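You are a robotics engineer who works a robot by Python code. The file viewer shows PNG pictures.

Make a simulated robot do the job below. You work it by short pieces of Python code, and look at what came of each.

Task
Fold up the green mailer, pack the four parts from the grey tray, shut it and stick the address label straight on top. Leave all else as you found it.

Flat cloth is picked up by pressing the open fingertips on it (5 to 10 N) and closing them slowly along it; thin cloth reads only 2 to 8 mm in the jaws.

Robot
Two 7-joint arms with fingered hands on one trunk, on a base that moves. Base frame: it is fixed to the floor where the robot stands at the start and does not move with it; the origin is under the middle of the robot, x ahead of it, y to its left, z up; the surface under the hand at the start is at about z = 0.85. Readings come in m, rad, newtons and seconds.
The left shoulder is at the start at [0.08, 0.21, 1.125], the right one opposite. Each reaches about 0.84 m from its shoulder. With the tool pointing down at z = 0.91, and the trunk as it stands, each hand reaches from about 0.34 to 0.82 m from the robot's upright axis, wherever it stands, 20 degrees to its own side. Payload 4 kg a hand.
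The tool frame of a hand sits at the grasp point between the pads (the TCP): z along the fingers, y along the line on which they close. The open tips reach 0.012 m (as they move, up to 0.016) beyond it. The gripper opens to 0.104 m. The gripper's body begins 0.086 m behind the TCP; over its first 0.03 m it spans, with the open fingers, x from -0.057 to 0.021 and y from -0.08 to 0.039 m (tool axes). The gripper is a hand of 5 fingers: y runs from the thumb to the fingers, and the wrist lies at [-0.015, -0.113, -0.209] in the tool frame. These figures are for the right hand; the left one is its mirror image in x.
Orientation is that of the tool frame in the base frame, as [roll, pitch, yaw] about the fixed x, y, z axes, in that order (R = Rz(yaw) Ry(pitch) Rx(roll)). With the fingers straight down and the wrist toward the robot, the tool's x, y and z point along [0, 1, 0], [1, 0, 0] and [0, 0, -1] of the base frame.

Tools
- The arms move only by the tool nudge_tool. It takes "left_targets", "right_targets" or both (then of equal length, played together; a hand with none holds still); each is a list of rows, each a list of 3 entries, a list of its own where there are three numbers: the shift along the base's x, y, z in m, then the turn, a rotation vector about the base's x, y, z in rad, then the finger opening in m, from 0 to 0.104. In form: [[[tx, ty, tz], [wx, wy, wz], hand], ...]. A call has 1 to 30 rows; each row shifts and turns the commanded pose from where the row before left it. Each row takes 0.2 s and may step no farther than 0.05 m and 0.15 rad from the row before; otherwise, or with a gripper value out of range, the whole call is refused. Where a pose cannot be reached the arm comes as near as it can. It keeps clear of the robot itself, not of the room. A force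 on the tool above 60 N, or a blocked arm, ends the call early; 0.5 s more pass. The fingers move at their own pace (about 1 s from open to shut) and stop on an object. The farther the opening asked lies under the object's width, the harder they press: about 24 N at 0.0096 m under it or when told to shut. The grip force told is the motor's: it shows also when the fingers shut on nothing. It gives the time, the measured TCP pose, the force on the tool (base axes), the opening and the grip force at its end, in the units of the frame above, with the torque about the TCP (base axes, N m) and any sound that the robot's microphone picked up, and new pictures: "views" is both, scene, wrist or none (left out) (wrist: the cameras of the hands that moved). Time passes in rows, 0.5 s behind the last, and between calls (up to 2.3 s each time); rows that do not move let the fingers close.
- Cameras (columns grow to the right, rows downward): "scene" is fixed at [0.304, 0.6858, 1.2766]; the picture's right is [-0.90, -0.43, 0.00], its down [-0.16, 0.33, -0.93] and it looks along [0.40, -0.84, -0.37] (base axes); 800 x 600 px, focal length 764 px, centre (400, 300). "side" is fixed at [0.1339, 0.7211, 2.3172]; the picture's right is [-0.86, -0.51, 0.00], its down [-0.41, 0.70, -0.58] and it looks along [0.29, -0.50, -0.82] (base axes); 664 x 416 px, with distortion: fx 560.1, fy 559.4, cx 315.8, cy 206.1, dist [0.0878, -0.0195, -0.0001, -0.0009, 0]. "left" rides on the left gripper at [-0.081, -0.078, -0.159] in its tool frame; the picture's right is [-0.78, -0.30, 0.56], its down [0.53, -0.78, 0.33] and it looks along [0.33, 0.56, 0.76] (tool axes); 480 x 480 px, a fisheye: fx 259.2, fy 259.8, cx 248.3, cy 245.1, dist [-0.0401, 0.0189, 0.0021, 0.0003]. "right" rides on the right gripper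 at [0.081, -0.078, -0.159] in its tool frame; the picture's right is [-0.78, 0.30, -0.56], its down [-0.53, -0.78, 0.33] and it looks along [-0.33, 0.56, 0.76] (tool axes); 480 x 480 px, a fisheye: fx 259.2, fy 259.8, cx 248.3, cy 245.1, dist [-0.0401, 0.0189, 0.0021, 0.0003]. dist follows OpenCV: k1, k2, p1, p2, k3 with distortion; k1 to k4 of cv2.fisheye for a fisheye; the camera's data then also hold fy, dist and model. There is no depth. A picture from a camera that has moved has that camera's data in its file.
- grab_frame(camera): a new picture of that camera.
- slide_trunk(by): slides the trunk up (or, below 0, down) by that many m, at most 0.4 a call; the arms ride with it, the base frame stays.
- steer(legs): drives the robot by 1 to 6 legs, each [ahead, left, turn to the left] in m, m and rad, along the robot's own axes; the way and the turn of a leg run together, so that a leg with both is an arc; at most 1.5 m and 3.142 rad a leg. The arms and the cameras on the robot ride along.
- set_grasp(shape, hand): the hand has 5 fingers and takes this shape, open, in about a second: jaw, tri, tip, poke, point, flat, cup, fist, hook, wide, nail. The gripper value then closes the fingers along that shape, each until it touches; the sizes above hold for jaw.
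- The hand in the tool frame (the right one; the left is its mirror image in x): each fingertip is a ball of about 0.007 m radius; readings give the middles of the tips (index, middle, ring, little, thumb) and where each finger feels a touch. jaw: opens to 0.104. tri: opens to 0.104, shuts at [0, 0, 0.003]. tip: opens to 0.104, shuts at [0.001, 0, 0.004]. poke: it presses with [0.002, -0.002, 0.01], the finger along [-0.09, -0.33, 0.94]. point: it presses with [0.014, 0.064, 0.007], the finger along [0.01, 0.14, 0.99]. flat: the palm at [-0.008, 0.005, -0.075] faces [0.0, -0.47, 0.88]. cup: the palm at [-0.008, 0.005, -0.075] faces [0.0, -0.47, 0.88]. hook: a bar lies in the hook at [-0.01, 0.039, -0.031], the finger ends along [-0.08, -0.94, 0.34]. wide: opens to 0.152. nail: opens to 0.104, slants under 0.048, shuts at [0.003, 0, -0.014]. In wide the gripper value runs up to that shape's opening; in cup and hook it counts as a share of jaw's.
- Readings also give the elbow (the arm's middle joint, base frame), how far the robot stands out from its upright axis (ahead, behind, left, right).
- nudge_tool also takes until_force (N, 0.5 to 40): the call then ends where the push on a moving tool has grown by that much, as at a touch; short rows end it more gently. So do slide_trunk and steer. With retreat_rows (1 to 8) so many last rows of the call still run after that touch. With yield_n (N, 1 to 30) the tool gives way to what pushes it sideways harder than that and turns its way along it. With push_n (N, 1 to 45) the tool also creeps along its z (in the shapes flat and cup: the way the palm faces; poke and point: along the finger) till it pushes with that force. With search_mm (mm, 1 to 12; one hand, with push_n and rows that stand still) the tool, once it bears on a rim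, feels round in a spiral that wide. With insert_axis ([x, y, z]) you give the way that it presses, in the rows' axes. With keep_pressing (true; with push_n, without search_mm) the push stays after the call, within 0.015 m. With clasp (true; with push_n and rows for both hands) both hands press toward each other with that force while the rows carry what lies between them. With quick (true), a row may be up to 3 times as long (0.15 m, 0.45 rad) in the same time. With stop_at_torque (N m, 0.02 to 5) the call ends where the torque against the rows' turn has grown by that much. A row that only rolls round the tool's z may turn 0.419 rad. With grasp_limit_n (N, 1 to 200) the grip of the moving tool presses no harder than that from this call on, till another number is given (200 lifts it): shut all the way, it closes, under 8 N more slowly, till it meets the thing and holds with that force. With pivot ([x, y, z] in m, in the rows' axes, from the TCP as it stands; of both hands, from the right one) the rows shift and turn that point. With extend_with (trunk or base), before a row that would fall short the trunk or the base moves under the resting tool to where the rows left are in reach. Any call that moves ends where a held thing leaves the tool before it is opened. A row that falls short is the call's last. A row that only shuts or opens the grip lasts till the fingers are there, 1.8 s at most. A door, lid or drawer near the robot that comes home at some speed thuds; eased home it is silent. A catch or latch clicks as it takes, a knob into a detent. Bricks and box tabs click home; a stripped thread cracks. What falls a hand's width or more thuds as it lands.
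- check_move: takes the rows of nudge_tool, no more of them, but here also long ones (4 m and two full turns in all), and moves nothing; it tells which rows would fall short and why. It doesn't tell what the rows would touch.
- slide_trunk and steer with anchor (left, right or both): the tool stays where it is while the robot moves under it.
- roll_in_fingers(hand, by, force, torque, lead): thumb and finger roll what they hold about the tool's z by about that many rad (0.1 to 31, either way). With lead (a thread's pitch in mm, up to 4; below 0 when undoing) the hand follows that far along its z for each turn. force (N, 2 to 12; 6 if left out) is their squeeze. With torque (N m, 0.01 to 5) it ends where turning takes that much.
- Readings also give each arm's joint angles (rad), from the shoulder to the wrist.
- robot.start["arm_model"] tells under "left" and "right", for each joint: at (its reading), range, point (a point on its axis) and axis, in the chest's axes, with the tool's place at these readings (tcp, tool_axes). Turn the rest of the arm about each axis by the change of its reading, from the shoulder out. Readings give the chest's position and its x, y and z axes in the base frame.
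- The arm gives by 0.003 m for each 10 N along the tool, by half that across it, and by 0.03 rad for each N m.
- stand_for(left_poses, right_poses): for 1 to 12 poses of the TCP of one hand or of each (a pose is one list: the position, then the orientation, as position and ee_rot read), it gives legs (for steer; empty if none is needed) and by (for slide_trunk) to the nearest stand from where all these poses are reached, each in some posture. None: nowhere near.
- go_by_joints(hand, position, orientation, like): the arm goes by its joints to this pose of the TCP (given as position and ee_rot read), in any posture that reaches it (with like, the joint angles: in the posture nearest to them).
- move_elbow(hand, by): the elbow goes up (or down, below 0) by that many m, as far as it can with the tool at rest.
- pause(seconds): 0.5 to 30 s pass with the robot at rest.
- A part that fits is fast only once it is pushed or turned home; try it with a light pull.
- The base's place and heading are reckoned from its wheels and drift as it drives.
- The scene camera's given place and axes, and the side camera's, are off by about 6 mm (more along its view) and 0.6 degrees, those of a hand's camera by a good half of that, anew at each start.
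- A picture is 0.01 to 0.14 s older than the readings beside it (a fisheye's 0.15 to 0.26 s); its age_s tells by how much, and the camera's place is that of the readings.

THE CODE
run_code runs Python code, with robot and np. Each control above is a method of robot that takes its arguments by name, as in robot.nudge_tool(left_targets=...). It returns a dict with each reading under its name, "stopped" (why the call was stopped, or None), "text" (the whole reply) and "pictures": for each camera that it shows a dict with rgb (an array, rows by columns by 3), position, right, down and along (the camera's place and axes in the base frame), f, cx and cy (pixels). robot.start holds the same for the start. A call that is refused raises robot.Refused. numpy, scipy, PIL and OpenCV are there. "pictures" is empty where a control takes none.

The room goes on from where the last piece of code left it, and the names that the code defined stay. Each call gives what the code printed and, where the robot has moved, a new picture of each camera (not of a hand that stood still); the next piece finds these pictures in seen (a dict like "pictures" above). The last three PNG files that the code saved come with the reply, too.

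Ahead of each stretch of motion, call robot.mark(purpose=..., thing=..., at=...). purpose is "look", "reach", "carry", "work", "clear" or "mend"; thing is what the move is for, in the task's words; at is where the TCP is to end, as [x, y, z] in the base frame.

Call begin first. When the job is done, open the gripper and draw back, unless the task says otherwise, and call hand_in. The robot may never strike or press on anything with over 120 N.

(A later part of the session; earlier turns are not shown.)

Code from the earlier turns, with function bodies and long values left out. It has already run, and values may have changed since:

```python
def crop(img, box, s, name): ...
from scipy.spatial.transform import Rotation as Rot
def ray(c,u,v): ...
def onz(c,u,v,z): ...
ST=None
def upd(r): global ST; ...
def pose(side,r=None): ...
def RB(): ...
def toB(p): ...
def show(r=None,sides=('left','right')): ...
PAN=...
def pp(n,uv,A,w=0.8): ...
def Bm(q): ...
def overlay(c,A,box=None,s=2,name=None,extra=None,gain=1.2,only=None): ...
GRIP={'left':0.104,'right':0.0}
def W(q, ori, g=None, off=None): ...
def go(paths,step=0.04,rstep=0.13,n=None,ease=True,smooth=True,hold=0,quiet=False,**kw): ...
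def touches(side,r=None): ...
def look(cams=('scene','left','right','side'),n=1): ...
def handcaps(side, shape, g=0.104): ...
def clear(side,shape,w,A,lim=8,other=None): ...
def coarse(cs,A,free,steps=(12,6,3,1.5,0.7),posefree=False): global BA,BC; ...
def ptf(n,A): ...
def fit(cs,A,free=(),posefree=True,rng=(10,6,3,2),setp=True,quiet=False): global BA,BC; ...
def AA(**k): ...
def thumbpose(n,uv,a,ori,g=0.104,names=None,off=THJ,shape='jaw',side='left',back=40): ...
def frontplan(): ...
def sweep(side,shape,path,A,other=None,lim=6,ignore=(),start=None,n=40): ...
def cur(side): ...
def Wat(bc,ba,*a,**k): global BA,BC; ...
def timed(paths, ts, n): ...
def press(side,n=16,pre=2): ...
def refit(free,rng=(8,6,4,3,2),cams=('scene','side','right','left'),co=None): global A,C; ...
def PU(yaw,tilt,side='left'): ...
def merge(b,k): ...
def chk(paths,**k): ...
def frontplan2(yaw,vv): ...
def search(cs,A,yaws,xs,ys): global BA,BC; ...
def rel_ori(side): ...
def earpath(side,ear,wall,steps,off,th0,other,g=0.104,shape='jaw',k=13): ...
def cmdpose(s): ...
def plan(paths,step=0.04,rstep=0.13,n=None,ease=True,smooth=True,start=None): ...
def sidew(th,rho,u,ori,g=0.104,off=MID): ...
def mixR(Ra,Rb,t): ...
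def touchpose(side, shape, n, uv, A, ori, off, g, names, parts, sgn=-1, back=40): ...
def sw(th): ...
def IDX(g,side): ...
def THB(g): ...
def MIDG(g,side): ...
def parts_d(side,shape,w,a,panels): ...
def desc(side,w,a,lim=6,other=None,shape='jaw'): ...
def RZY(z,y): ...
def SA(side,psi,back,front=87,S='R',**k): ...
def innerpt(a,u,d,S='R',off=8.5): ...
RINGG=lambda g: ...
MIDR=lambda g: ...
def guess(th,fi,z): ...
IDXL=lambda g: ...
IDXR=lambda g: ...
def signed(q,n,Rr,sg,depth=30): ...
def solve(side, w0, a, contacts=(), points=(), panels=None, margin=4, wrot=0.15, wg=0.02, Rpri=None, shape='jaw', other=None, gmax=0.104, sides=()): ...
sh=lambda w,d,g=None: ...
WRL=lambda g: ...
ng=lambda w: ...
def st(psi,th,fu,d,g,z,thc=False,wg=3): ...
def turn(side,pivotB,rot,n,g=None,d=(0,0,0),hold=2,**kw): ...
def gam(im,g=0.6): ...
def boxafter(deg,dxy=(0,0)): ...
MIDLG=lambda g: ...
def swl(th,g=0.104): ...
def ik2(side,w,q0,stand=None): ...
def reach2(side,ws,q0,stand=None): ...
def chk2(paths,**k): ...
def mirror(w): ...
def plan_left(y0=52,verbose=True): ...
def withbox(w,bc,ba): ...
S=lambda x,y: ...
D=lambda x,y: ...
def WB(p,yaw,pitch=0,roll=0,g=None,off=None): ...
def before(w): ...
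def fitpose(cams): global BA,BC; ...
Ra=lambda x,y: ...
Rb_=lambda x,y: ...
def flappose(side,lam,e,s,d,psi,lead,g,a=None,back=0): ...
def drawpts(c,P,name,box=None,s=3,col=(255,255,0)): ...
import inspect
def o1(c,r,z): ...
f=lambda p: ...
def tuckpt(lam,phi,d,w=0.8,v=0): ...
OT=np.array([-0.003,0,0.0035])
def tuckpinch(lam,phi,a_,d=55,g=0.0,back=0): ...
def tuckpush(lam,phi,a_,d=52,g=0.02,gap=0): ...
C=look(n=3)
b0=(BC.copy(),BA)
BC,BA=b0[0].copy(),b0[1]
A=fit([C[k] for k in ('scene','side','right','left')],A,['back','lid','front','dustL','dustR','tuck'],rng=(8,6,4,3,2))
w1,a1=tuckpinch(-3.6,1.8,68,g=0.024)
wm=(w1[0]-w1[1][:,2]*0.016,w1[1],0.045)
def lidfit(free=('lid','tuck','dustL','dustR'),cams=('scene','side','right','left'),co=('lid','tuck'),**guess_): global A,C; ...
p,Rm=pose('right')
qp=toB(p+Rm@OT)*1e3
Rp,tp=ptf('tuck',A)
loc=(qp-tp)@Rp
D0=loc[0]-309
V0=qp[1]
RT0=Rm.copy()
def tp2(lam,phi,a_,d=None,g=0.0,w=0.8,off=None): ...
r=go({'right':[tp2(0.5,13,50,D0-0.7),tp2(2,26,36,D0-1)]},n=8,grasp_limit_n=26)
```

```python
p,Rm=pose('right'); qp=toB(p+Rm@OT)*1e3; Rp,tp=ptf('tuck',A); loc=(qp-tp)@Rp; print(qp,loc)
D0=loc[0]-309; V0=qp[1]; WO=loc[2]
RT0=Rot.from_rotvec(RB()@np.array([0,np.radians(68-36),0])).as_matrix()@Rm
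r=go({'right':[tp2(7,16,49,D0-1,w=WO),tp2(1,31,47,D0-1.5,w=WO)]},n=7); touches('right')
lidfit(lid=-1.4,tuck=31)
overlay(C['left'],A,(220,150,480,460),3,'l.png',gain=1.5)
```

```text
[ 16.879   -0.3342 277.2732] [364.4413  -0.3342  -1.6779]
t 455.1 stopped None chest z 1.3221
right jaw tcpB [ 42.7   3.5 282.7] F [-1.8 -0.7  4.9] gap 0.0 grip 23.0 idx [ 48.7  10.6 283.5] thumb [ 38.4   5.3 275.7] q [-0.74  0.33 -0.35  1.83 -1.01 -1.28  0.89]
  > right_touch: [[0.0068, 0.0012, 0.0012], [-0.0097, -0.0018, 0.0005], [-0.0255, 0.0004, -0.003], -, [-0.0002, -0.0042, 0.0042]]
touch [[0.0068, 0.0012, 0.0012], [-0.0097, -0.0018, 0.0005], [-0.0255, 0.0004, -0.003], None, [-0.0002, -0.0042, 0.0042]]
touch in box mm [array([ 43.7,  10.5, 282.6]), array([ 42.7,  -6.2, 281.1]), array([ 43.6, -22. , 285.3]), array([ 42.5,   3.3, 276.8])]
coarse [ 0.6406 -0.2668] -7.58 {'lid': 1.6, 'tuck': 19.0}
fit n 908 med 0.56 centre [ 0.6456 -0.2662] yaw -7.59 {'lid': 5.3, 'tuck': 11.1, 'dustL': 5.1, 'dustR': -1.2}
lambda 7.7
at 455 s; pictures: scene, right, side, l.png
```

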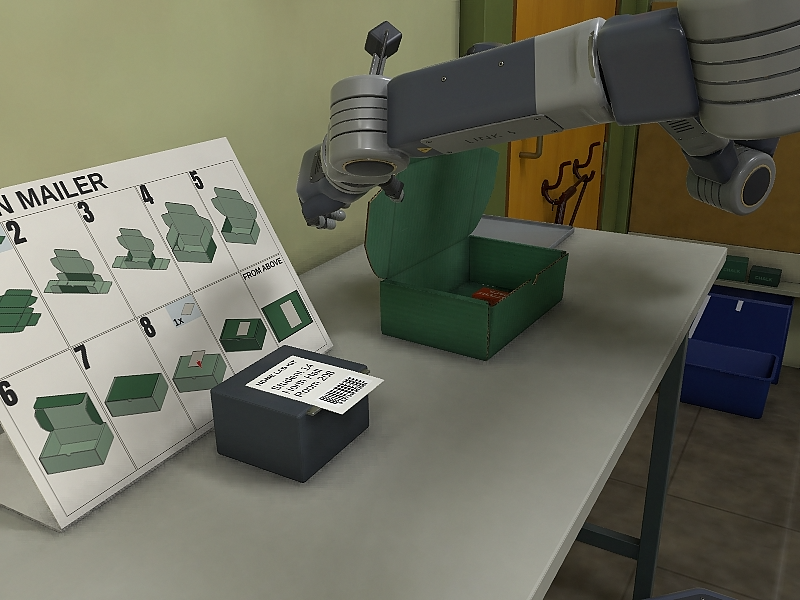

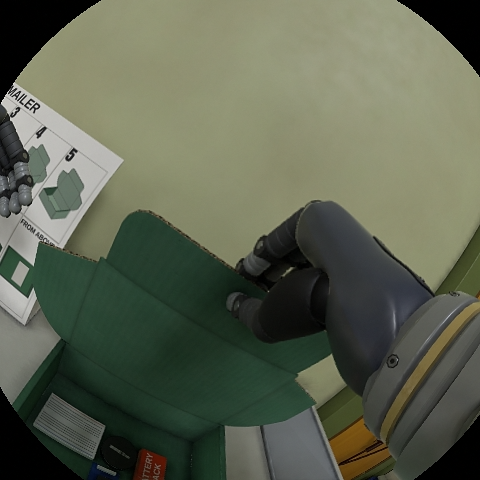

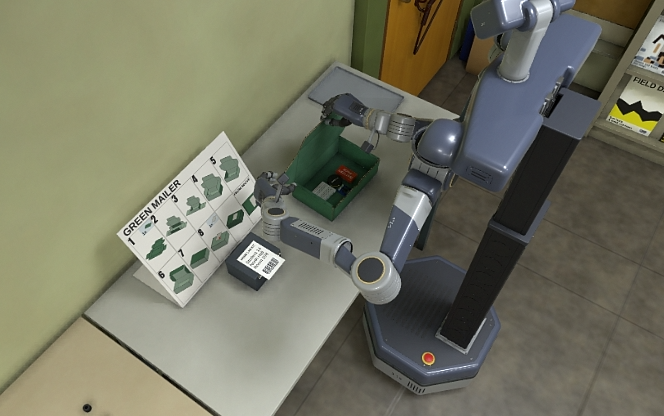

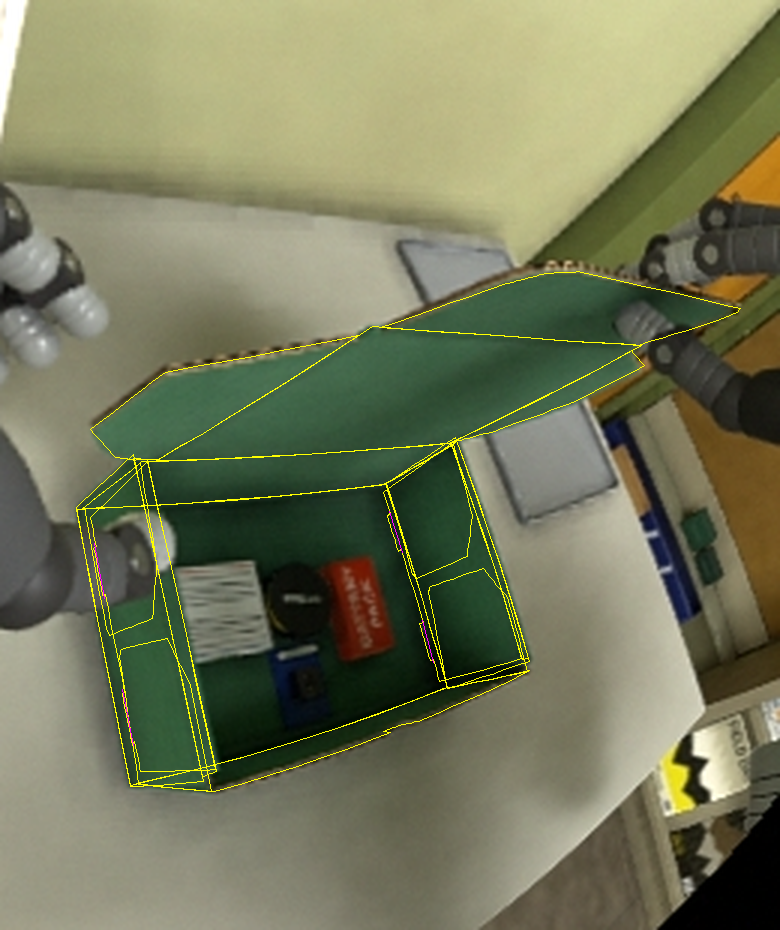

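```python
p,Rm=pose('right'); qp=toB(p+Rm@OT)*1e3; Rp,tp=ptf('tuck',A); loc=(qp-tp)@Rp; print(qp,loc, toB(cmdpose('right')[0])*1e3, toB(p)*1e3)
D0=loc[0]-309; V0=qp[1]; WO=loc[2]
dn=lambda w,z:(w[0]-[0,0,z*1e-3],w[1],w[2])
PW=[dn(tp2(2,11,60,w=WO),2),dn(tp2(-4,18,61,w=WO),3),dn(tp2(-7,34,55,w=WO),3.5)]
for w in PW: print(np.round(toB(w[0]+w[1]@OT)*1e3,1))
r=go({'right':PW},n=9,hold=2); touches('right')
lidfit(lid=-9.4,tuck=33)
overlay(C['left'],A,(220,150,480,460),3,'l.png',gain=1.5)
```

```text
[ 40.4418  -0.4363 280.1305] [361.7781  -0.4363  -1.8559] [ 38.6684   2.5147 281.1444] [ 37.7793   2.313  282.7   ]
[ 61.2  -0.4 280.7]
[ 76.5  -0.4 279.2]
[ 73.2  -0.4 274.3]
t 457.3 stopped None chest z 1.322
right jaw tcpB [ 70.5   1.4 284.3] F [-1.2  1.  13.9] gap 0.0 grip 23.6 idx [ 76.5   8.5 284.4] thumb [ 65.3   3.2 278. ] q [-0.69  0.45 -0.27  1.78 -0.79 -1.32  0.76]
  > left_mean force: [0.0, 0.04, -0.1]
  > right_mean force: [-1.17, 1.02, 13.89]
  > right_touch: [[0.0063, 0.0019, 0.0012], [-0.0083, 0.0004, 0.0021], [-0.0275, -0.0005, -0.0021], -, [-0.0001, -0.0027, 0.0038]]
touch [[0.0063, 0.0019, 0.0012], [-0.0083, 0.0004, 0.0021], [-0.0275, -0.0005, -0.0021], None, [-0.0001, -0.0027, 0.0038]]
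touch in box mm [array([ 72. ,   7.9, 284.5]), array([ 72.9,  -6.6, 282.7]), array([ 71.8, -26.1, 285.3]), array([ 70.5,   1.4, 279.6])]
coarse [ 0.6456 -0.2662] -7.59 {'lid': -6.4, 'tuck': 21.0}
fit n 913 med 0.55 centre [ 0.6466 -0.2664] yaw -7.51 {'lid': -4.5, 'tuck': 16.3, 'dustL': 4.8, 'dustR': -1.4}
lambda -2.1
at 457 s; pictures: scene, right, side, l.png
```

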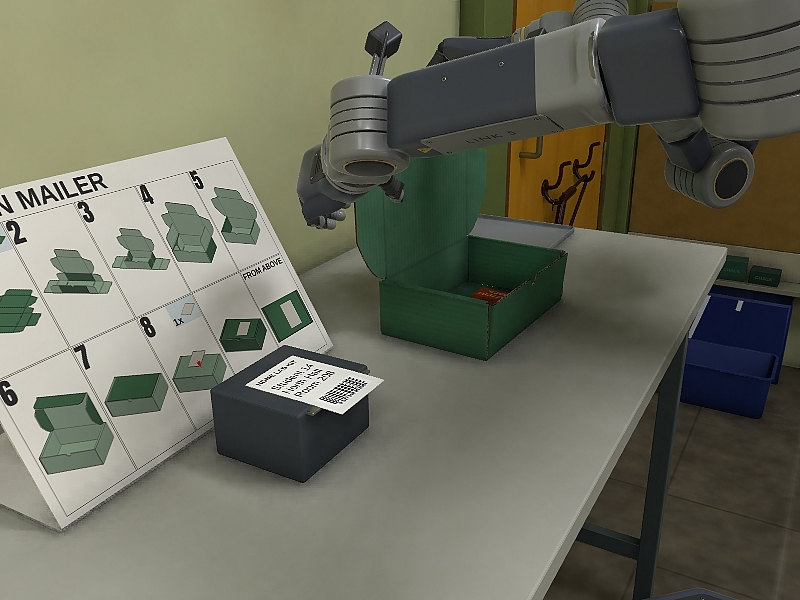

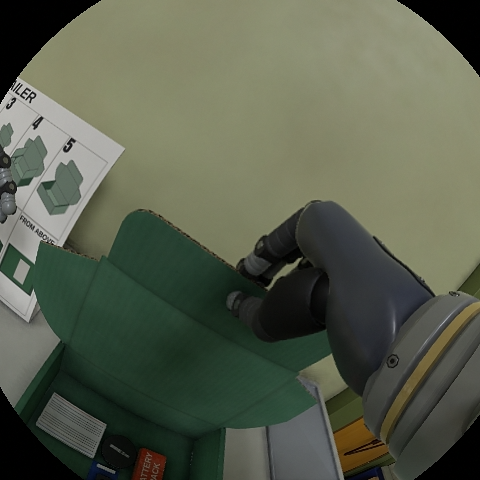

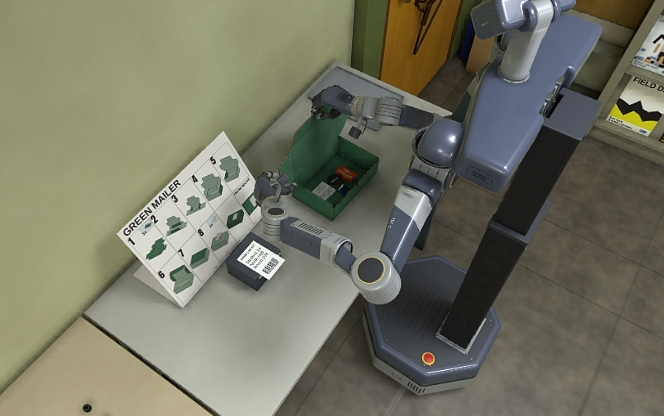

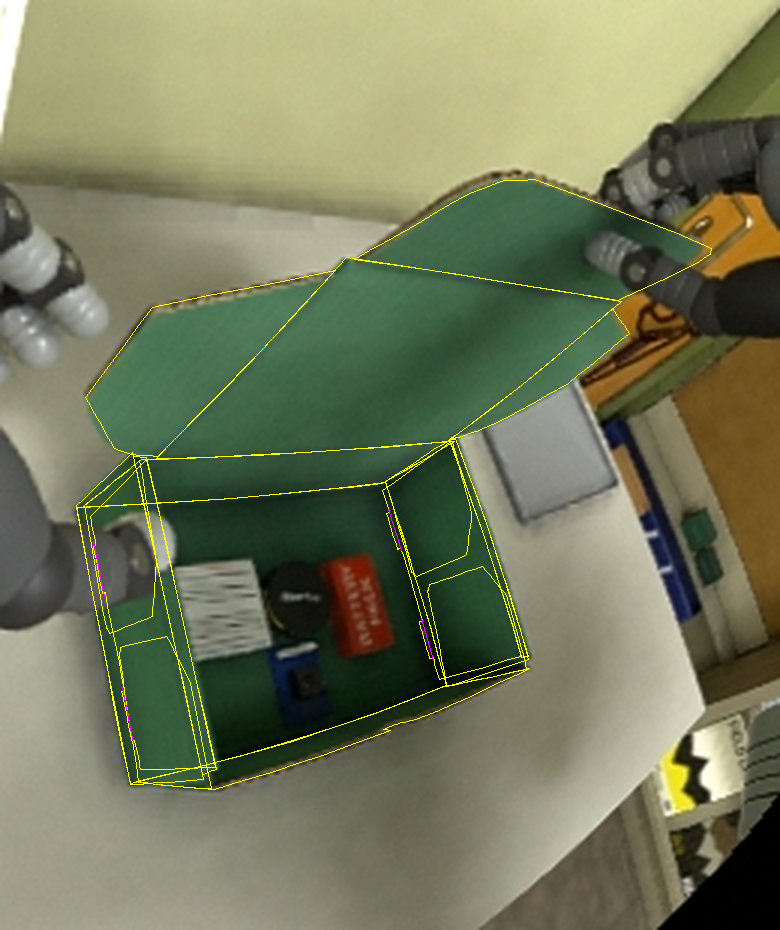

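```python
PW=[tp2(-7,48,50,w=WO),tp2(-7,66,40,w=WO)]
for w in PW: print(np.round(toB(w[0]+w[1]@OT)*1e3,1))
r=go({'right':PW},n=8,hold=2); touches('right')
lidfit(lid=-9.4,tuck=60)
overlay(C['left'],A,(220,150,480,460),3,'l.png',gain=1.5)
```

```text
[ 62.1  -0.4 271.2]
[ 50.9  -0.4 259. ]
t 459.4 stopped None chest z 1.3219
right jaw tcpB [ 45.9   2.8 264.7] F [-1.2  0.9 11.6] gap 0.0 grip 24.2 idx [ 52.8   6.5 266.8] thumb [ 44.1   2.6 259.7] q [-0.71  0.25 -0.37  1.76 -1.19 -1.14  1.06]
  > left_mean force: [-0.39, -0.15, 0.0]
  > right_mean force: [-0.94, 1.13, 11.47]
  > right_touch: [[0.0025, 0.0032, 0.004], [-0.0121, 0.0022, 0.004], [-0.0277, 0.0011, -0.0006], -, [-0.0013, 0.0001, 0.001]]
touch [[0.0025, 0.0032, 0.004], [-0.0121, 0.0022, 0.004], [-0.0277, 0.0011, -0.0006], None, [-0.0013, 0.0001, 0.001]]
touch in box mm [array([ 50.7,   5.8, 264.5]), array([ 51.6,  -8.8, 264. ]), array([ 48.9, -24.7, 266.4]), array([ 46.8,   1.6, 264.1])]
coarse [ 0.6466 -0.2664] -7.51 {'lid': -6.4, 'tuck': 54.0}
fit n 681 med 0.66 centre [ 0.6526 -0.2707] yaw -6.72 {'lid': -5.1, 'tuck': 54.3, 'dustL': 2.5, 'dustR': 1.1}
lambda -2.7
at 460 s; pictures: scene, right, side, l.png
```

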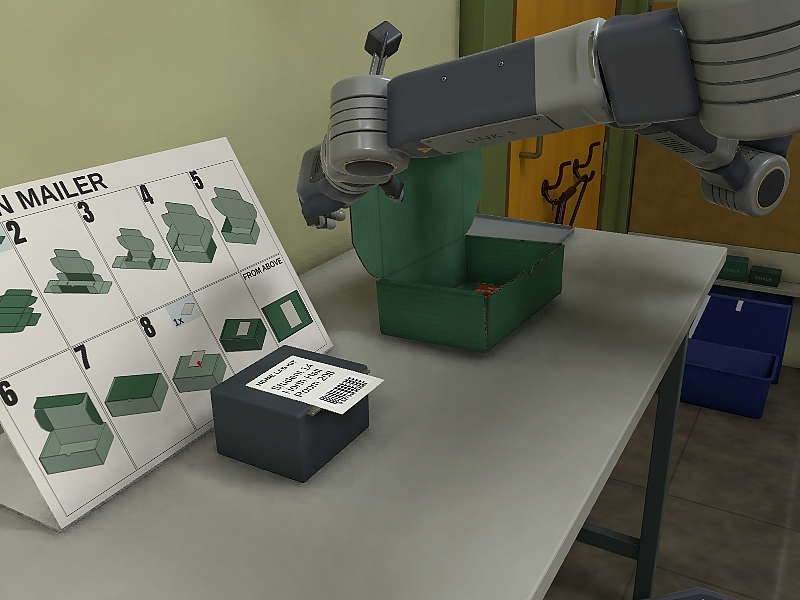

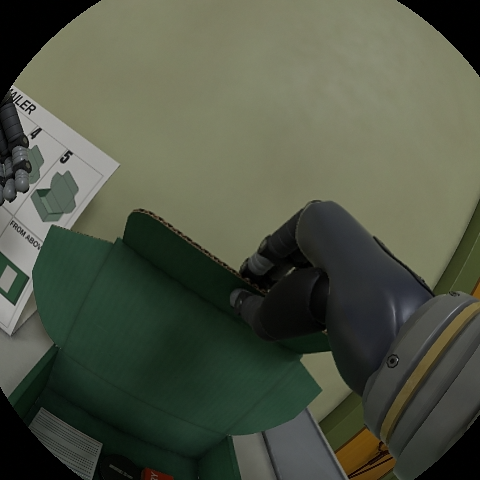

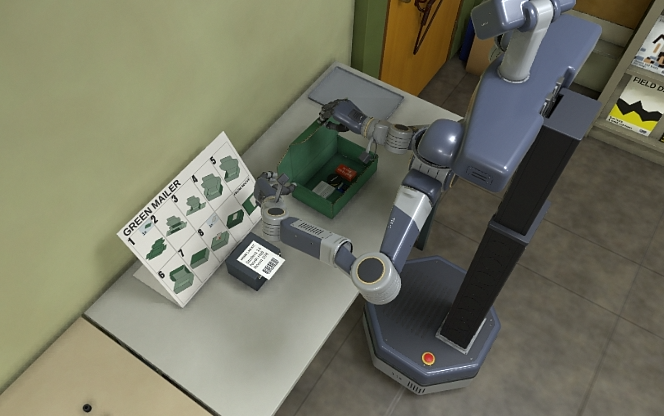

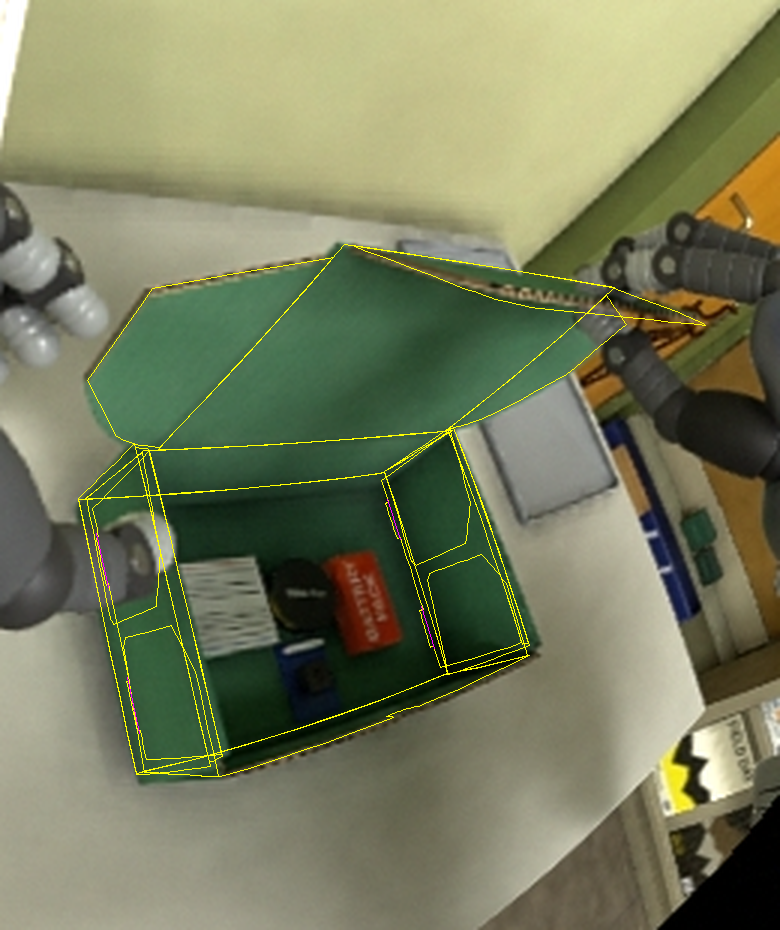

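```python
print([k for k in ST.keys() if 'right' in k])
print(ST['text'][:2500])
crop(np.clip(C['scene']['rgb']*1.4,0,255).astype(np.uint8),(330,130,620,380),3.2,'s.png')
```

```text
['right_position', 'right_ee_rot', 'right_contact_force', 'right_mean force', 'right_torque', 'right_finger_gap', 'right_finger_force', 'right_shape', 'right_fingertips', 'right_touch', 'right_joint angles', 'right_elbow', "right joints allow a turn about the tool's z of"]
clock: 459.4
left_position: [0.6956, -0.0543, 1.0731]
left_ee_rot: [-3.018, 1.003, 1.651]
left_contact_force: [0.0, 0.0, -0.2]
left_mean force: [-0.39, -0.15, 0.0]
left_torque: [-0.03, -0.01, -0.01]
left_finger_gap: 0.0503
left_finger_force: 0.0
left_shape: jaw
left_fingertips: [[-0.0059, 0.0323, 0.0044], [0.0118, 0.033, 0.0046], [0.0268, 0.0333, 0.0012], [0.0419, 0.0349, -0.0119], [0.0001, -0.0322, 0.0035]]
left_joint angles: [1.587, 1.318, -1.829, 1.536, 2.457, -0.775, -0.183]
left_elbow: [0.3075, 0.1778, 1.2508]
right_position: [0.6925, -0.2696, 1.1147]
right_ee_rot: [2.278, 0.018, 1.541]
right_contact_force: [-1.1, 1.1, 11.6]
right_mean force: [-0.94, 1.13, 11.47]
right_torque: [-0.13, -0.11, 0.06]
right_finger_gap: 0.0
right_finger_force: 24.2
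right_shape: jaw
right_fingertips: [[0.0029, 0.0063, 0.0041], [-0.0135, 0.006, 0.0043], [-0.0281, 0.0065, -0.0001], [-0.0416, 0.0123, -0.0126], [0.0001, -0.0049, 0.0019]]
right_touch: [[0.0025, 0.0032, 0.004], [-0.0121, 0.0022, 0.004], [-0.0277, 0.0011, -0.0006], -, [-0.0013, 0.0001, 0.001]]
right_joint angles: [-0.709, 0.246, -0.368, 1.758, -1.192, -1.136, 1.061]
right_elbow: [0.3232, -0.506, 1.0284]
right joints allow a turn about the tool's z of: [2.618, -5.061]
trunk travel left (down, up): [-0.697, 0.143]
robot x, y, heading: [0.2153, -0.318, -0.076]
stands out: [0.529, 0.27, 0.559, 0.299]
chest position: [0.2121, -0.3174, 1.3219]
chest axes: [[0.9971, -0.076, -0.0002], [0.076, 0.9971, -0.0018], [0.0003, 0.0018, 1.0]]
at 460 s; pictures: s.png
```

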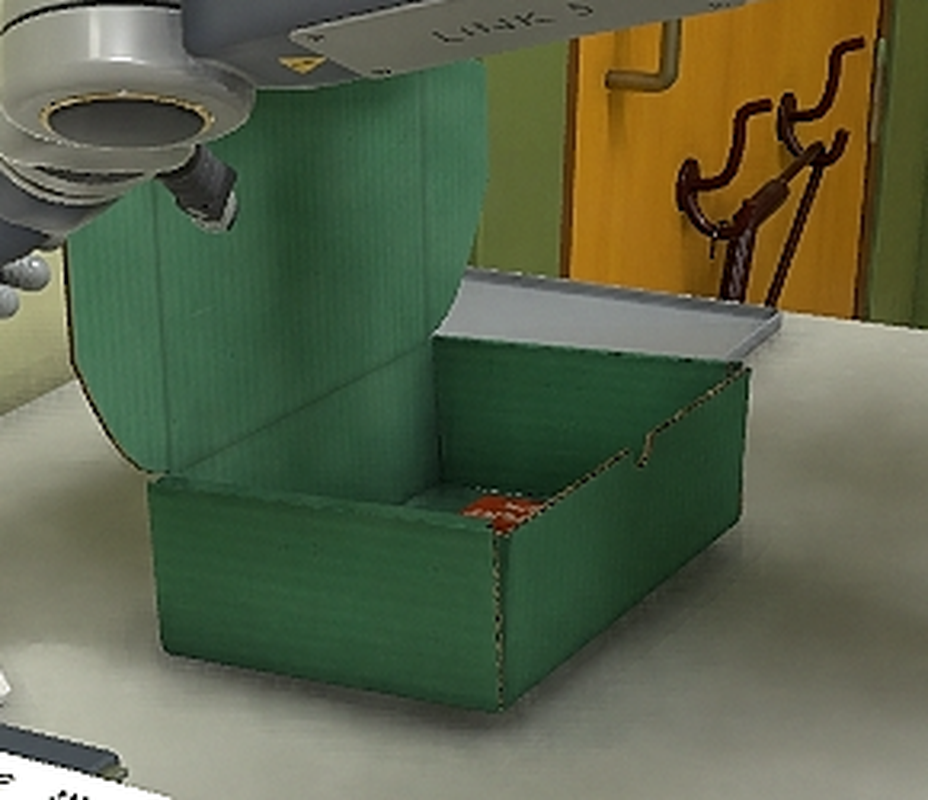

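```python
_ptf0=ptf
def ptf(n,A):
    par,h,ax,_=PAN[n]
    if par is None:
        t=A.get('tb',0)
        if not t: return np.eye(3),np.zeros(3)
        h=np.array([79.8,0,0.]); Ri=Rot.from_rotvec([0,np.radians(t),0]).as_matrix(); return Ri,h-Ri@h
    Rp,tp=ptf(par,A); Ri=Rot.from_rotvec(np.array([*ax,0.])*np.radians(A.get(n,0))).as_matrix(); h=np.array([h[0],h[1],0.8])
    return Rp@Ri, Rp@(h-Ri@h)+tp
BC=np.array([0.6466,-0.2664]); BA=np.radians(-7.5)
cs=[C[k] for k in ('scene','side','right','left')]
A=fit(cs,AA(tb=3.5,lid=-1.5),['tb','lid','tuck','dustL','dustR','back','front'],rng=(6,4,3,2))
overlay(C['scene'],A,(330,130,620,380),3.2,'s.png',gain=1.4)
def moments(side='right',a=None):
    a=a or A; F=-np.array(ST.get(side+'_mean force') or ST[side+'_contact_force'])@RB(); T=-np.array(ST[side+'_torque'])@RB(); p=toB(pose(side)[0])
    out={}
    for nm,q in (('tuck',pp('lid',[(309,0)],a)[0]),('lid',pp('lid',[(154,0)],a)[0]),('edge',np.array([80,0,0.]))):
        out[nm]=round(float(-(T+np.cross(p-q*1e-3,F))[1]),3)
    print('F on card',np.round(F,1),'forward moments',out)
moments()
```

```text
fit n 942 med 0.58 centre [ 0.6448 -0.2666] yaw -7.44 {'tb': 4.4, 'lid': -0.5, 'tuck': 55.0, 'dustL': 4.5, 'dustR': -1.1, 'back': 91.6, 'front': 87.2}
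F on card [  1.1  -1.  -11.5] forward moments {'tuck': 0.342, 'lid': 0.072, 'edge': -0.04}
at 460 s; pictures: s.png
```

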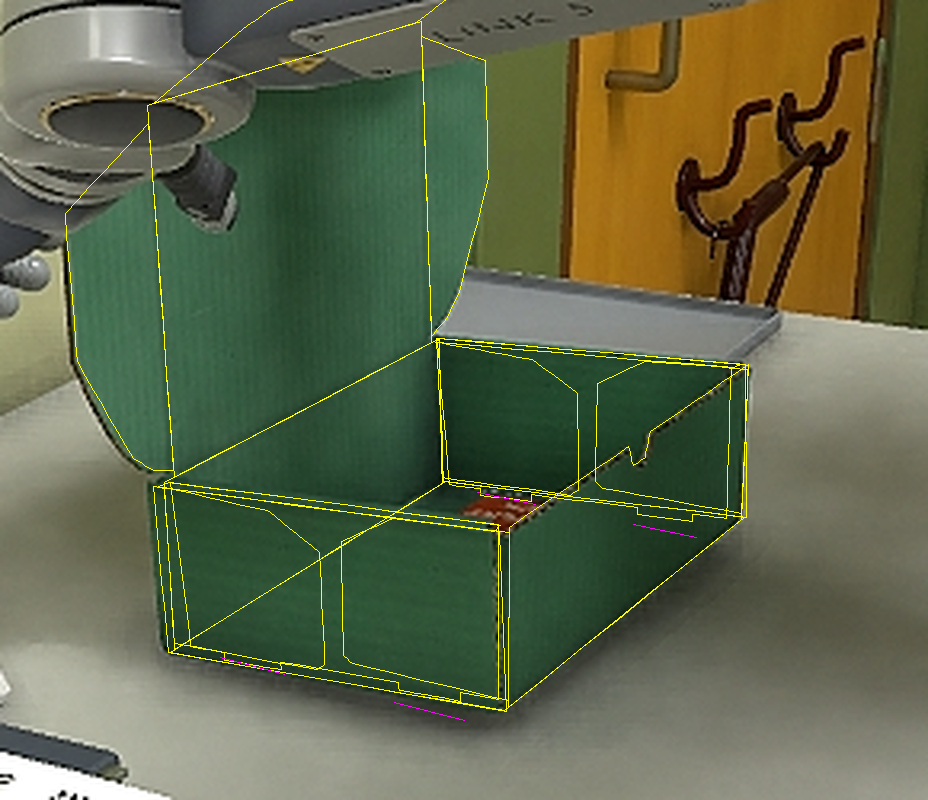

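```python
p,Rm=pose('right'); qp=toB(p+Rm@OT)*1e3; Rp,tp=ptf('tuck',A); loc=(qp-tp)@Rp; print(qp,loc)
D0=loc[0]-309; V0=qp[1]; WO=loc[2]
A['tb']=0
PW=[dn(tp2(1,66,32,w=WO),4),dn(tp2(3,82,20,w=WO),4)]
for w in PW: print(np.round(toB(w[0]+w[1]@OT)*1e3,1))
r=go({'right':PW},n=8,hold=2); touches('right')
lidfit(free=('tb','lid','tuck','dustL','dustR'),co=('tb','lid','tuck'),lid=2,tuck=82,tb=1); moments()
overlay(C['left'],A,(220,150,480,460),3,'l.png',gain=1.5)
```

```text
[ 50.6079   0.4191 262.4804] [361.0398   0.4191   1.1357]
[ 26.1   0.4 246.8]
[ 16.9   0.4 230.8]
t 462.0 stopped None chest z 1.3219
right jaw tcpB [ 14.3   4.9 232.5] F [-1.5  1.2  7.4] gap 0.0 grip 24.1 idx [ 20.   10.3 235.7] thumb [ 13.9   5.  225.4] q [-0.72  0.08 -0.45  1.54 -1.84 -1.13  1.62]
  > left_mean force: [0.16, -0.17, -0.08]
  > right_mean force: [-1.96, -0.85, 7.99]
  > right_touch: [[0.0056, 0.0019, 0.0046], [-0.0104, 0.0019, 0.0086], [-0.028, -0.0019, 0.0022], -, [0.0007, -0.0035, 0.0]]
touch [[0.0056, 0.0019, 0.0046], [-0.0104, 0.0019, 0.0086], [-0.028, -0.0019, 0.0022], None, [0.0007, -0.0035, 0.0]]
touch in box mm [array([ 18.7,  10.9, 232.4]), array([ 23.8,  -4.8, 231.7]), array([ 18. , -23. , 231.3]), array([ 13. ,   5.3, 229.2])]
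coarse [ 0.6448 -0.2666] -7.44 {'tb': 1.0, 'lid': 2.0, 'tuck': 88.0}
fit n 906 med 0.67 centre [ 0.6476 -0.2639] yaw -6.55 {'tb': 1.3, 'lid': 4.0, 'tuck': 88.0, 'dustL': 4.1, 'dustR': -0.8}
lambda 5.6
F on card [ 1.9  1.1 -8. ] forward moments {'tuck': 0.192, 'lid': -0.0, 'edge': -0.129}
at 462 s; pictures: scene, right, side, l.png
```

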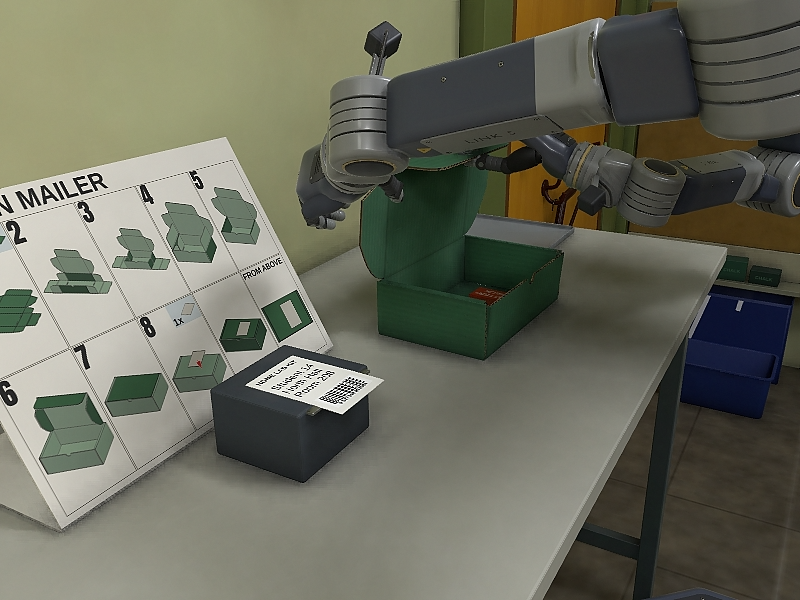

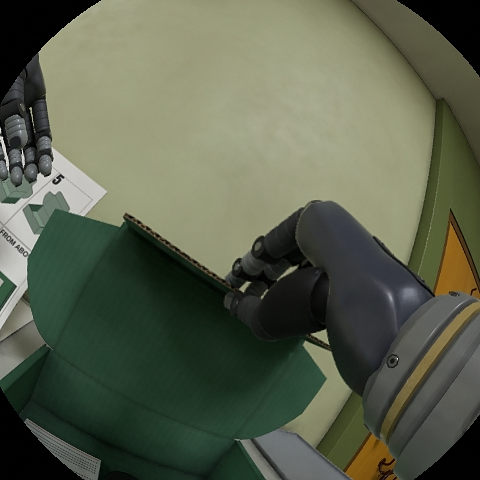

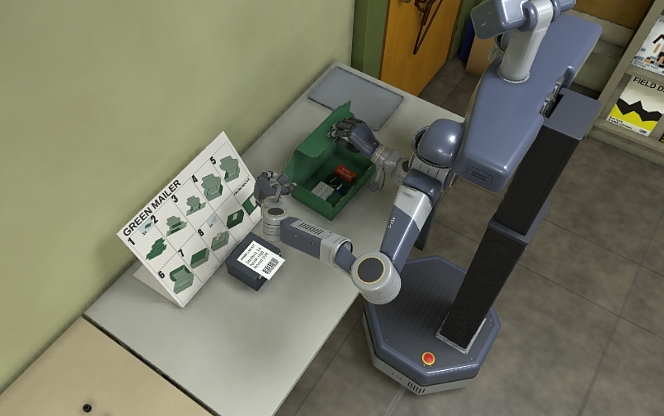

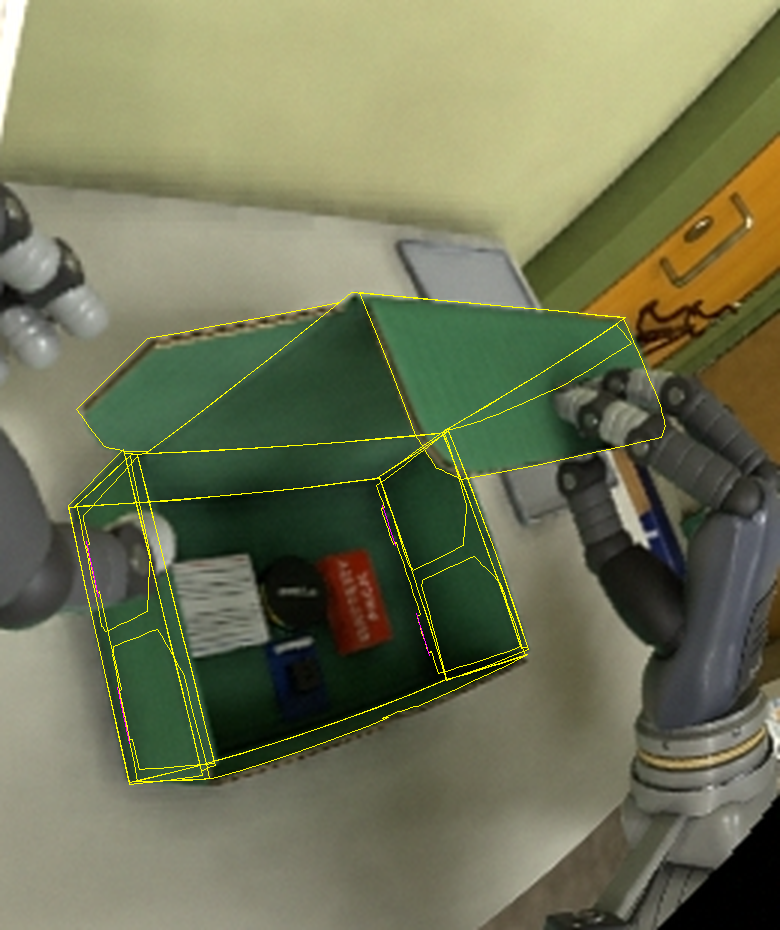

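```python
p,Rm=pose('right'); qp=toB(p+Rm@OT)*1e3; V0=qp[1]
RT0=Rot.from_rotvec(RB()@np.array([0,np.radians(68-20),0])).as_matrix()@Rm
A['tb']=0
fo=lambda g:np.array([-0.003,g/2+0.0072,0.004])
PW=[dn(tp2(5,98,17,51,0.02,-6.5,fo(0.02)),2),dn(tp2(6,116,14,50,0.03,-6.5,fo(0.03)),2)]
for w,ph in zip(PW,(98,116)): print(np.round(toB(w[0])*1e3,1),clear('right','jaw',w,AA(lid=4,tuck=ph),15))
r=go({'right':PW},n=6,hold=3); touches('right')
lidfit(free=('tb','lid','tuck','dustL','dustR'),co=('tb','lid','tuck'),lid=4,tuck=115,tb=0.5); moments()
overlay(C['left'],A,(220,150,480,460),3,'l.png',gain=1.5)
```

```text
[  2.9   0.5 208.5] tuck:idx1 -3; tuck:mid1 -3; tuck:ring1 1; tuck:lit1 9; tuck:th2 14;
[  4.8   0.2 187. ] tuck:idx1 -3; tuck:mid1 -3; tuck:ring1 1; tuck:lit1 12;
t 464.3 stopped None chest z 1.322
right jaw tcpB [  4.2  -2.4 186.6] F [-2.4  0.1  4.6] gap 0.0307 grip 0.0 idx [ 13.5   6.2 205.6] thumb [  1.1  -3.7 163.8] q [-0.71  0.07 -0.47  1.32 -2.03 -1.25  1.87]
  > left_mean force: [-0.11, 0.04, -0.08]
  > right_mean force: [-1.49, 0.0, 4.39]
  > right_touch: [[0.0073, 0.018, 0.0094], [-0.0099, 0.0223, 0.0111], -, -, -]
touch [[0.0073, 0.018, 0.0094], [-0.0099, 0.0223, 0.0111], None, None, None]
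touch in box mm [array([ 17.4,   6.6, 201.1]), array([ 21.2, -10.2, 205.8])]
coarse [ 0.6476 -0.2639] -6.55 {'tb': 0.5, 'lid': 7.0, 'tuck': 118.0}
fit n 851 med 0.65 centre [ 0.647  -0.2641] yaw -6.63 {'tb': 1.4, 'lid': 8.0, 'tuck': 117.6, 'dustL': 3.7, 'dustR': -0.5}
lambda 9.6
F on card [ 1.5  0.2 -4.4] forward moments {'tuck': 0.177, 'lid': 0.046, 'edge': -0.061}
at 464 s; pictures: scene, right, side, l.png
```

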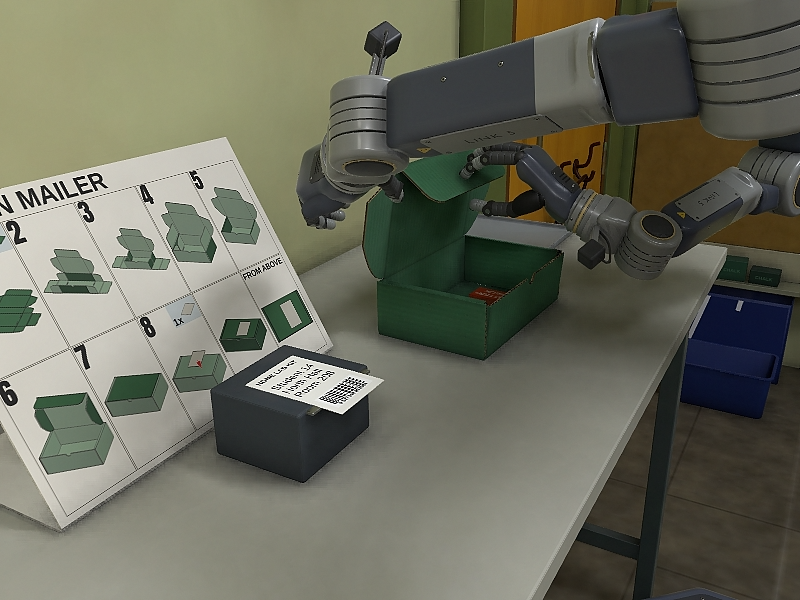

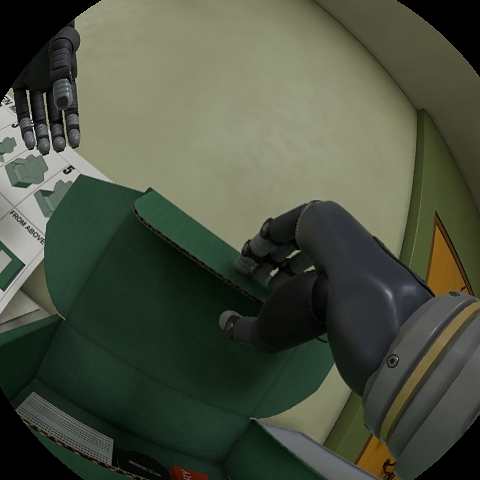

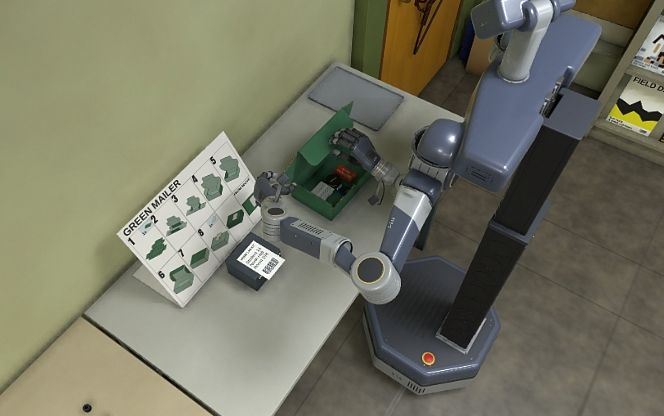

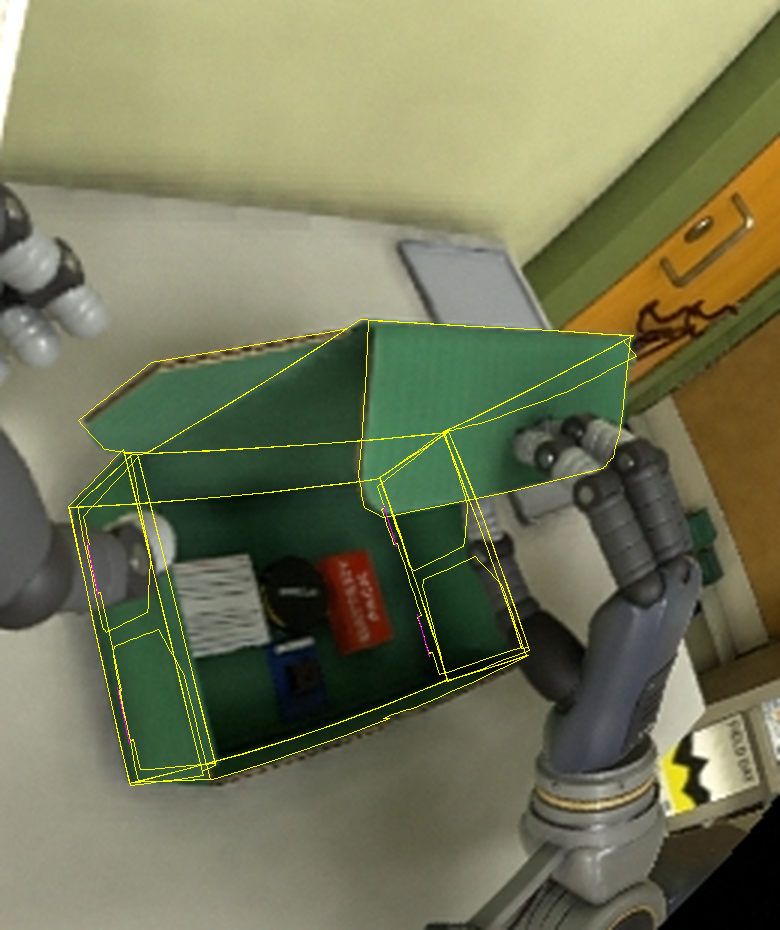

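```python
cS,cD=C['scene'],C['side']
def tri2(obs):
    Am=np.zeros((3,3)); b=np.zeros(3)
    for c,u,v in obs:
        d=ray(c,u,v); d=d/np.linalg.norm(d); P=np.eye(3)-np.outer(d,d); Am+=P; b+=P@np.array(c['position'])
    return np.linalg.solve(Am,b)
TR=tri2([(cS,225,137),(cD,221,131),(C['left'],238,105.5)]); print('top right',TR, tri2([(cS,225,137),(cD,221,131)]))
BR=onz(cS,333,350,0.852); BL=onz(cS,61,528,0.852); print(BR,BL,onz(cD,183,309,0.852))
crop(cD['rgb'],(90,100,420,330),3,'d.png')
```

```text
top right [ 0.9317 -0.0978  1.111 ] [ 0.9305 -0.0954  1.1129]
[ 0.7732 -0.08    0.852 ] [0.8071 0.3272 0.852 ] [0.8011 0.3331 0.852 ]
at 464 s; pictures: d.png
```

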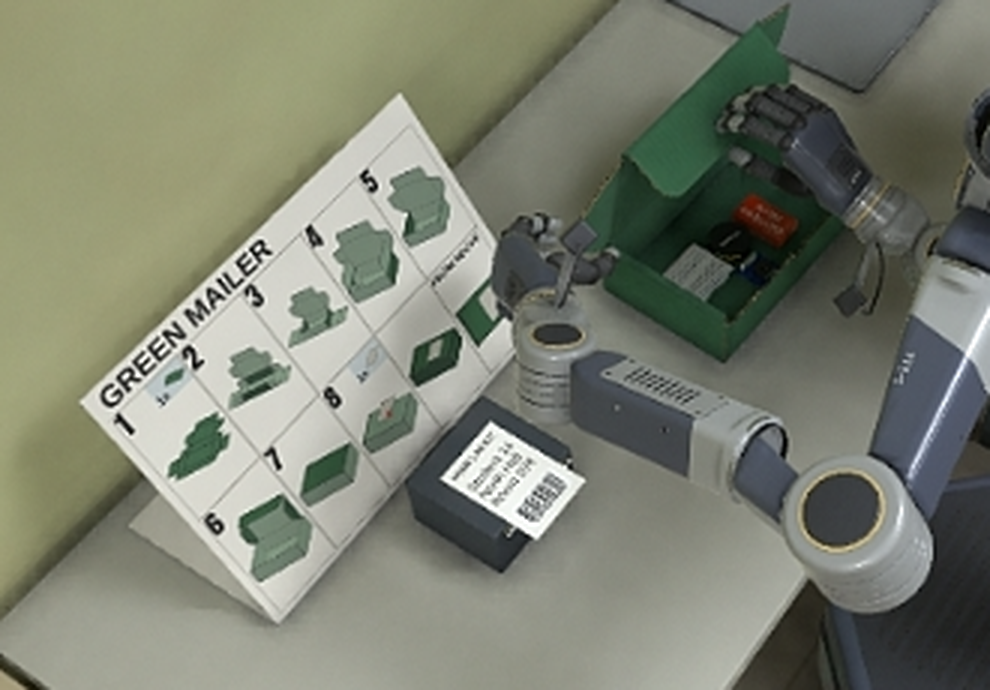

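```python
src=inspect.getsource(handcaps)
src=src.replace("pip=mcp[i]+np.array([0,21,38])*(1-tt)+np.array([0,2,43])*tt if i<3 else mcp[i]+np.array([0,16,31])*(1-tt)+np.array([0,6,35])*tt",
 "gm=104*(1-tt); py=33+0.47*gm-0.00155*gm*gm; pip=np.array([mcp[i][0],py-(2 if i==0 else 0),-31-0.14*gm-(3 if i==2 else 0)]) if i<3 else np.array([mcp[i][0],py-3,-43-0.1*gm])")
exec(src,globals())
HCSRC=src
A0=dict(A); A0.update(tb=0,tuck=64,lid=0,dustL=0,dustR=0)
def dustpose(side,lam,e,s,d,yaw,psi,g=0.0,back=0,inw=0,fwd=0,a=None,roll=0):
    # yaw: angle of tool z from +u toward the middle (90 = straight in); psi: pitch down
    S='L' if side=='left' else 'R'; sg=1 if side=='left' else -1; a=dict(a or A0); a.update({'lid':lam-(a['back']-90),'dustL':e,'dustR':e})
    q=pp('dust'+S,[(154+s,sg*(112+d))],a,0.8)[0]+np.array([-fwd,-sg*inw,0])
    er=np.radians(min(e,95)); 
    # flap plane (upright lid): dv along the flap, nv its outer normal
    dv=np.array([-np.sin(er),sg*np.cos(er),0]); nv=np.array([np.cos(er),sg*np.sin(er),0]); ps=np.radians(psi)
    z0=-dv*np.cos(ps)-np.array([0,0,1])*np.sin(ps); lead=np.radians(90-min(e,95)-yaw)
    z=z0*np.cos(lead)+nv*np.sin(lead); y=nv*np.cos(lead)-z0*np.sin(lead)
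    Rm=RZY(z,y); return W(q-z*back,Rm,g,np.array([0,0,0.003])),a
def evalpath(P,q0=None,lim=9):
    out={'left':[],'right':[]}
    for t in P:
        wl,a=dustpose('left',*t); wr,_=dustpose('right',*t); out['left'].append(wl); out['right'].append(wr)
        print(t,'wrist',np.round(toB(wl[0]+wl[1]@np.array([0.015,-0.113,-0.209]))*1e3),clear('left','jaw',wl,a,lim,other=('right','jaw',wr)))
    return out
DP=[(1,0,118,46,75,30),(3,30,118,46,52,30),(6,60,118,46,40,30),(12,85,118,46,32,28),(22,97,118,46,27,26),(34,97,118,46,27,21),(46,94,118,46,27,16)]
o=evalpath(DP)
reach2('left',o['left'],ST['left_joint angles']); print(); reach2('right',o['right'],ST['right_joint angles'])
```

```text
(1, 0, 118, 46, 75, 30) wrist [-89. 318. 269.] dustL:th2 -2; dustL:ring1 -2; dustL:mid1 -1; dustL:idx1 -1; dustL:lit1 8;
(3, 30, 118, 46, 52, 30) wrist [-163.  233.  277.] dustL:ring1 -2; dustL:mid1 -2; dustL:th2 -2; dustL:idx1 -1; dustL:lit1 9;
(6, 60, 118, 46, 40, 30) wrist [-190.  173.  290.] dustL:mid1 -2; dustL:th2 -2; dustL:idx1 -1; dustL:ring1 -1; dustL:th1 5;
(12, 85, 118, 46, 32, 28) wrist [-211.  131.  281.] dustL:mid1 -3; dustL:th2 -3; dustL:idx1 -2; dustL:ring1 -0; dustL:th1 1;
(22, 97, 118, 46, 27, 26) wrist [-232.  103.  260.] dustL:idx1 -3; dustL:th2 -3; dustL:mid1 -2; dustL:th1 1; dustL:ring1 1;
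(34, 97, 118, 46, 27, 21) wrist [-257.  103.  220.] dustL:idx1 -3; dustL:th2 -3; dustL:mid1 -2; dustL:ring1 2; dustL:th1 3;
(46, 94, 118, 46, 27, 16) wrist [-275.  105.  176.] dustL:idx1 -3; dustL:th2 -3; dustL:mid1 -2; dustL:ring1 2; tuck:th0 3; sideL:lit1 3; spineL:lit1 3; dustL:th1 4; innerL:lit1 5; earFL:lit1 5; tuck:th1 7;
   e0.000 [ 1.5  0.4 -1.2  1.6  1.5 -1.  -0. ] elbow [0.31 0.01 1.05]
   e0.000 [ 0.9 -0.1 -0.4  2.   0.9 -1.   0.2] elbow [ 0.26 -0.15  1.03]
   e0.000 [ 0.8 -0.3 -0.3  2.1  0.5 -0.9  0.7] elbow [ 0.21 -0.18  1.04]
   e0.000 [ 0.7 -0.5 -0.4  2.2  0.2 -0.7  1. ] elbow [ 0.17 -0.19  1.07]
   e0.000 [ 0.6 -0.6 -0.4  2.2  0.1 -0.5  1.2] elbow [ 0.14 -0.2   1.09]
   e0.000 [ 0.4 -0.7 -0.2  2.1  0.2 -0.2  1.2] elbow [ 0.11 -0.18  1.11]
   e0.000 [ 0.2 -0.7 -0.1  1.9  0.3  0.1  1.1] elbow [ 0.1  -0.14  1.11]

   e0.000 [-1.  -0.1  1.   1.9  0.9 -0.8  0.3] elbow [ 0.24 -0.55  1.03]
   e0.000 [-0.5 -0.3  0.1  2.1 -0.4 -0.6  1.6] elbow [ 0.19 -0.57  1.04]
   e0.000 [-0.2 -0.2 -0.4  2.1 -0.8 -1.   2.1] elbow [ 0.19 -0.55  1.03]
   e0.000 [ 0.2 -0.3 -1.   2.  -1.  -1.1  2.4] elbow [ 0.18 -0.52  1.04]
   e0.000 [ 0.5 -0.6 -1.1  1.9 -1.4 -0.9  2.6] elbow [ 0.13 -0.45  1.07]
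   e0.000 [ 0.2 -0.5 -1.   1.8 -1.5 -1.   2.9] elbow [ 0.13 -0.51  1.06]
   e0.037 [-0.2 -0.4 -0.7  1.7 -1.6 -1.1  3. ] elbow [ 0.16 -0.56  1.05]
at 464 s; pictures: none, as the robot has not moved
```

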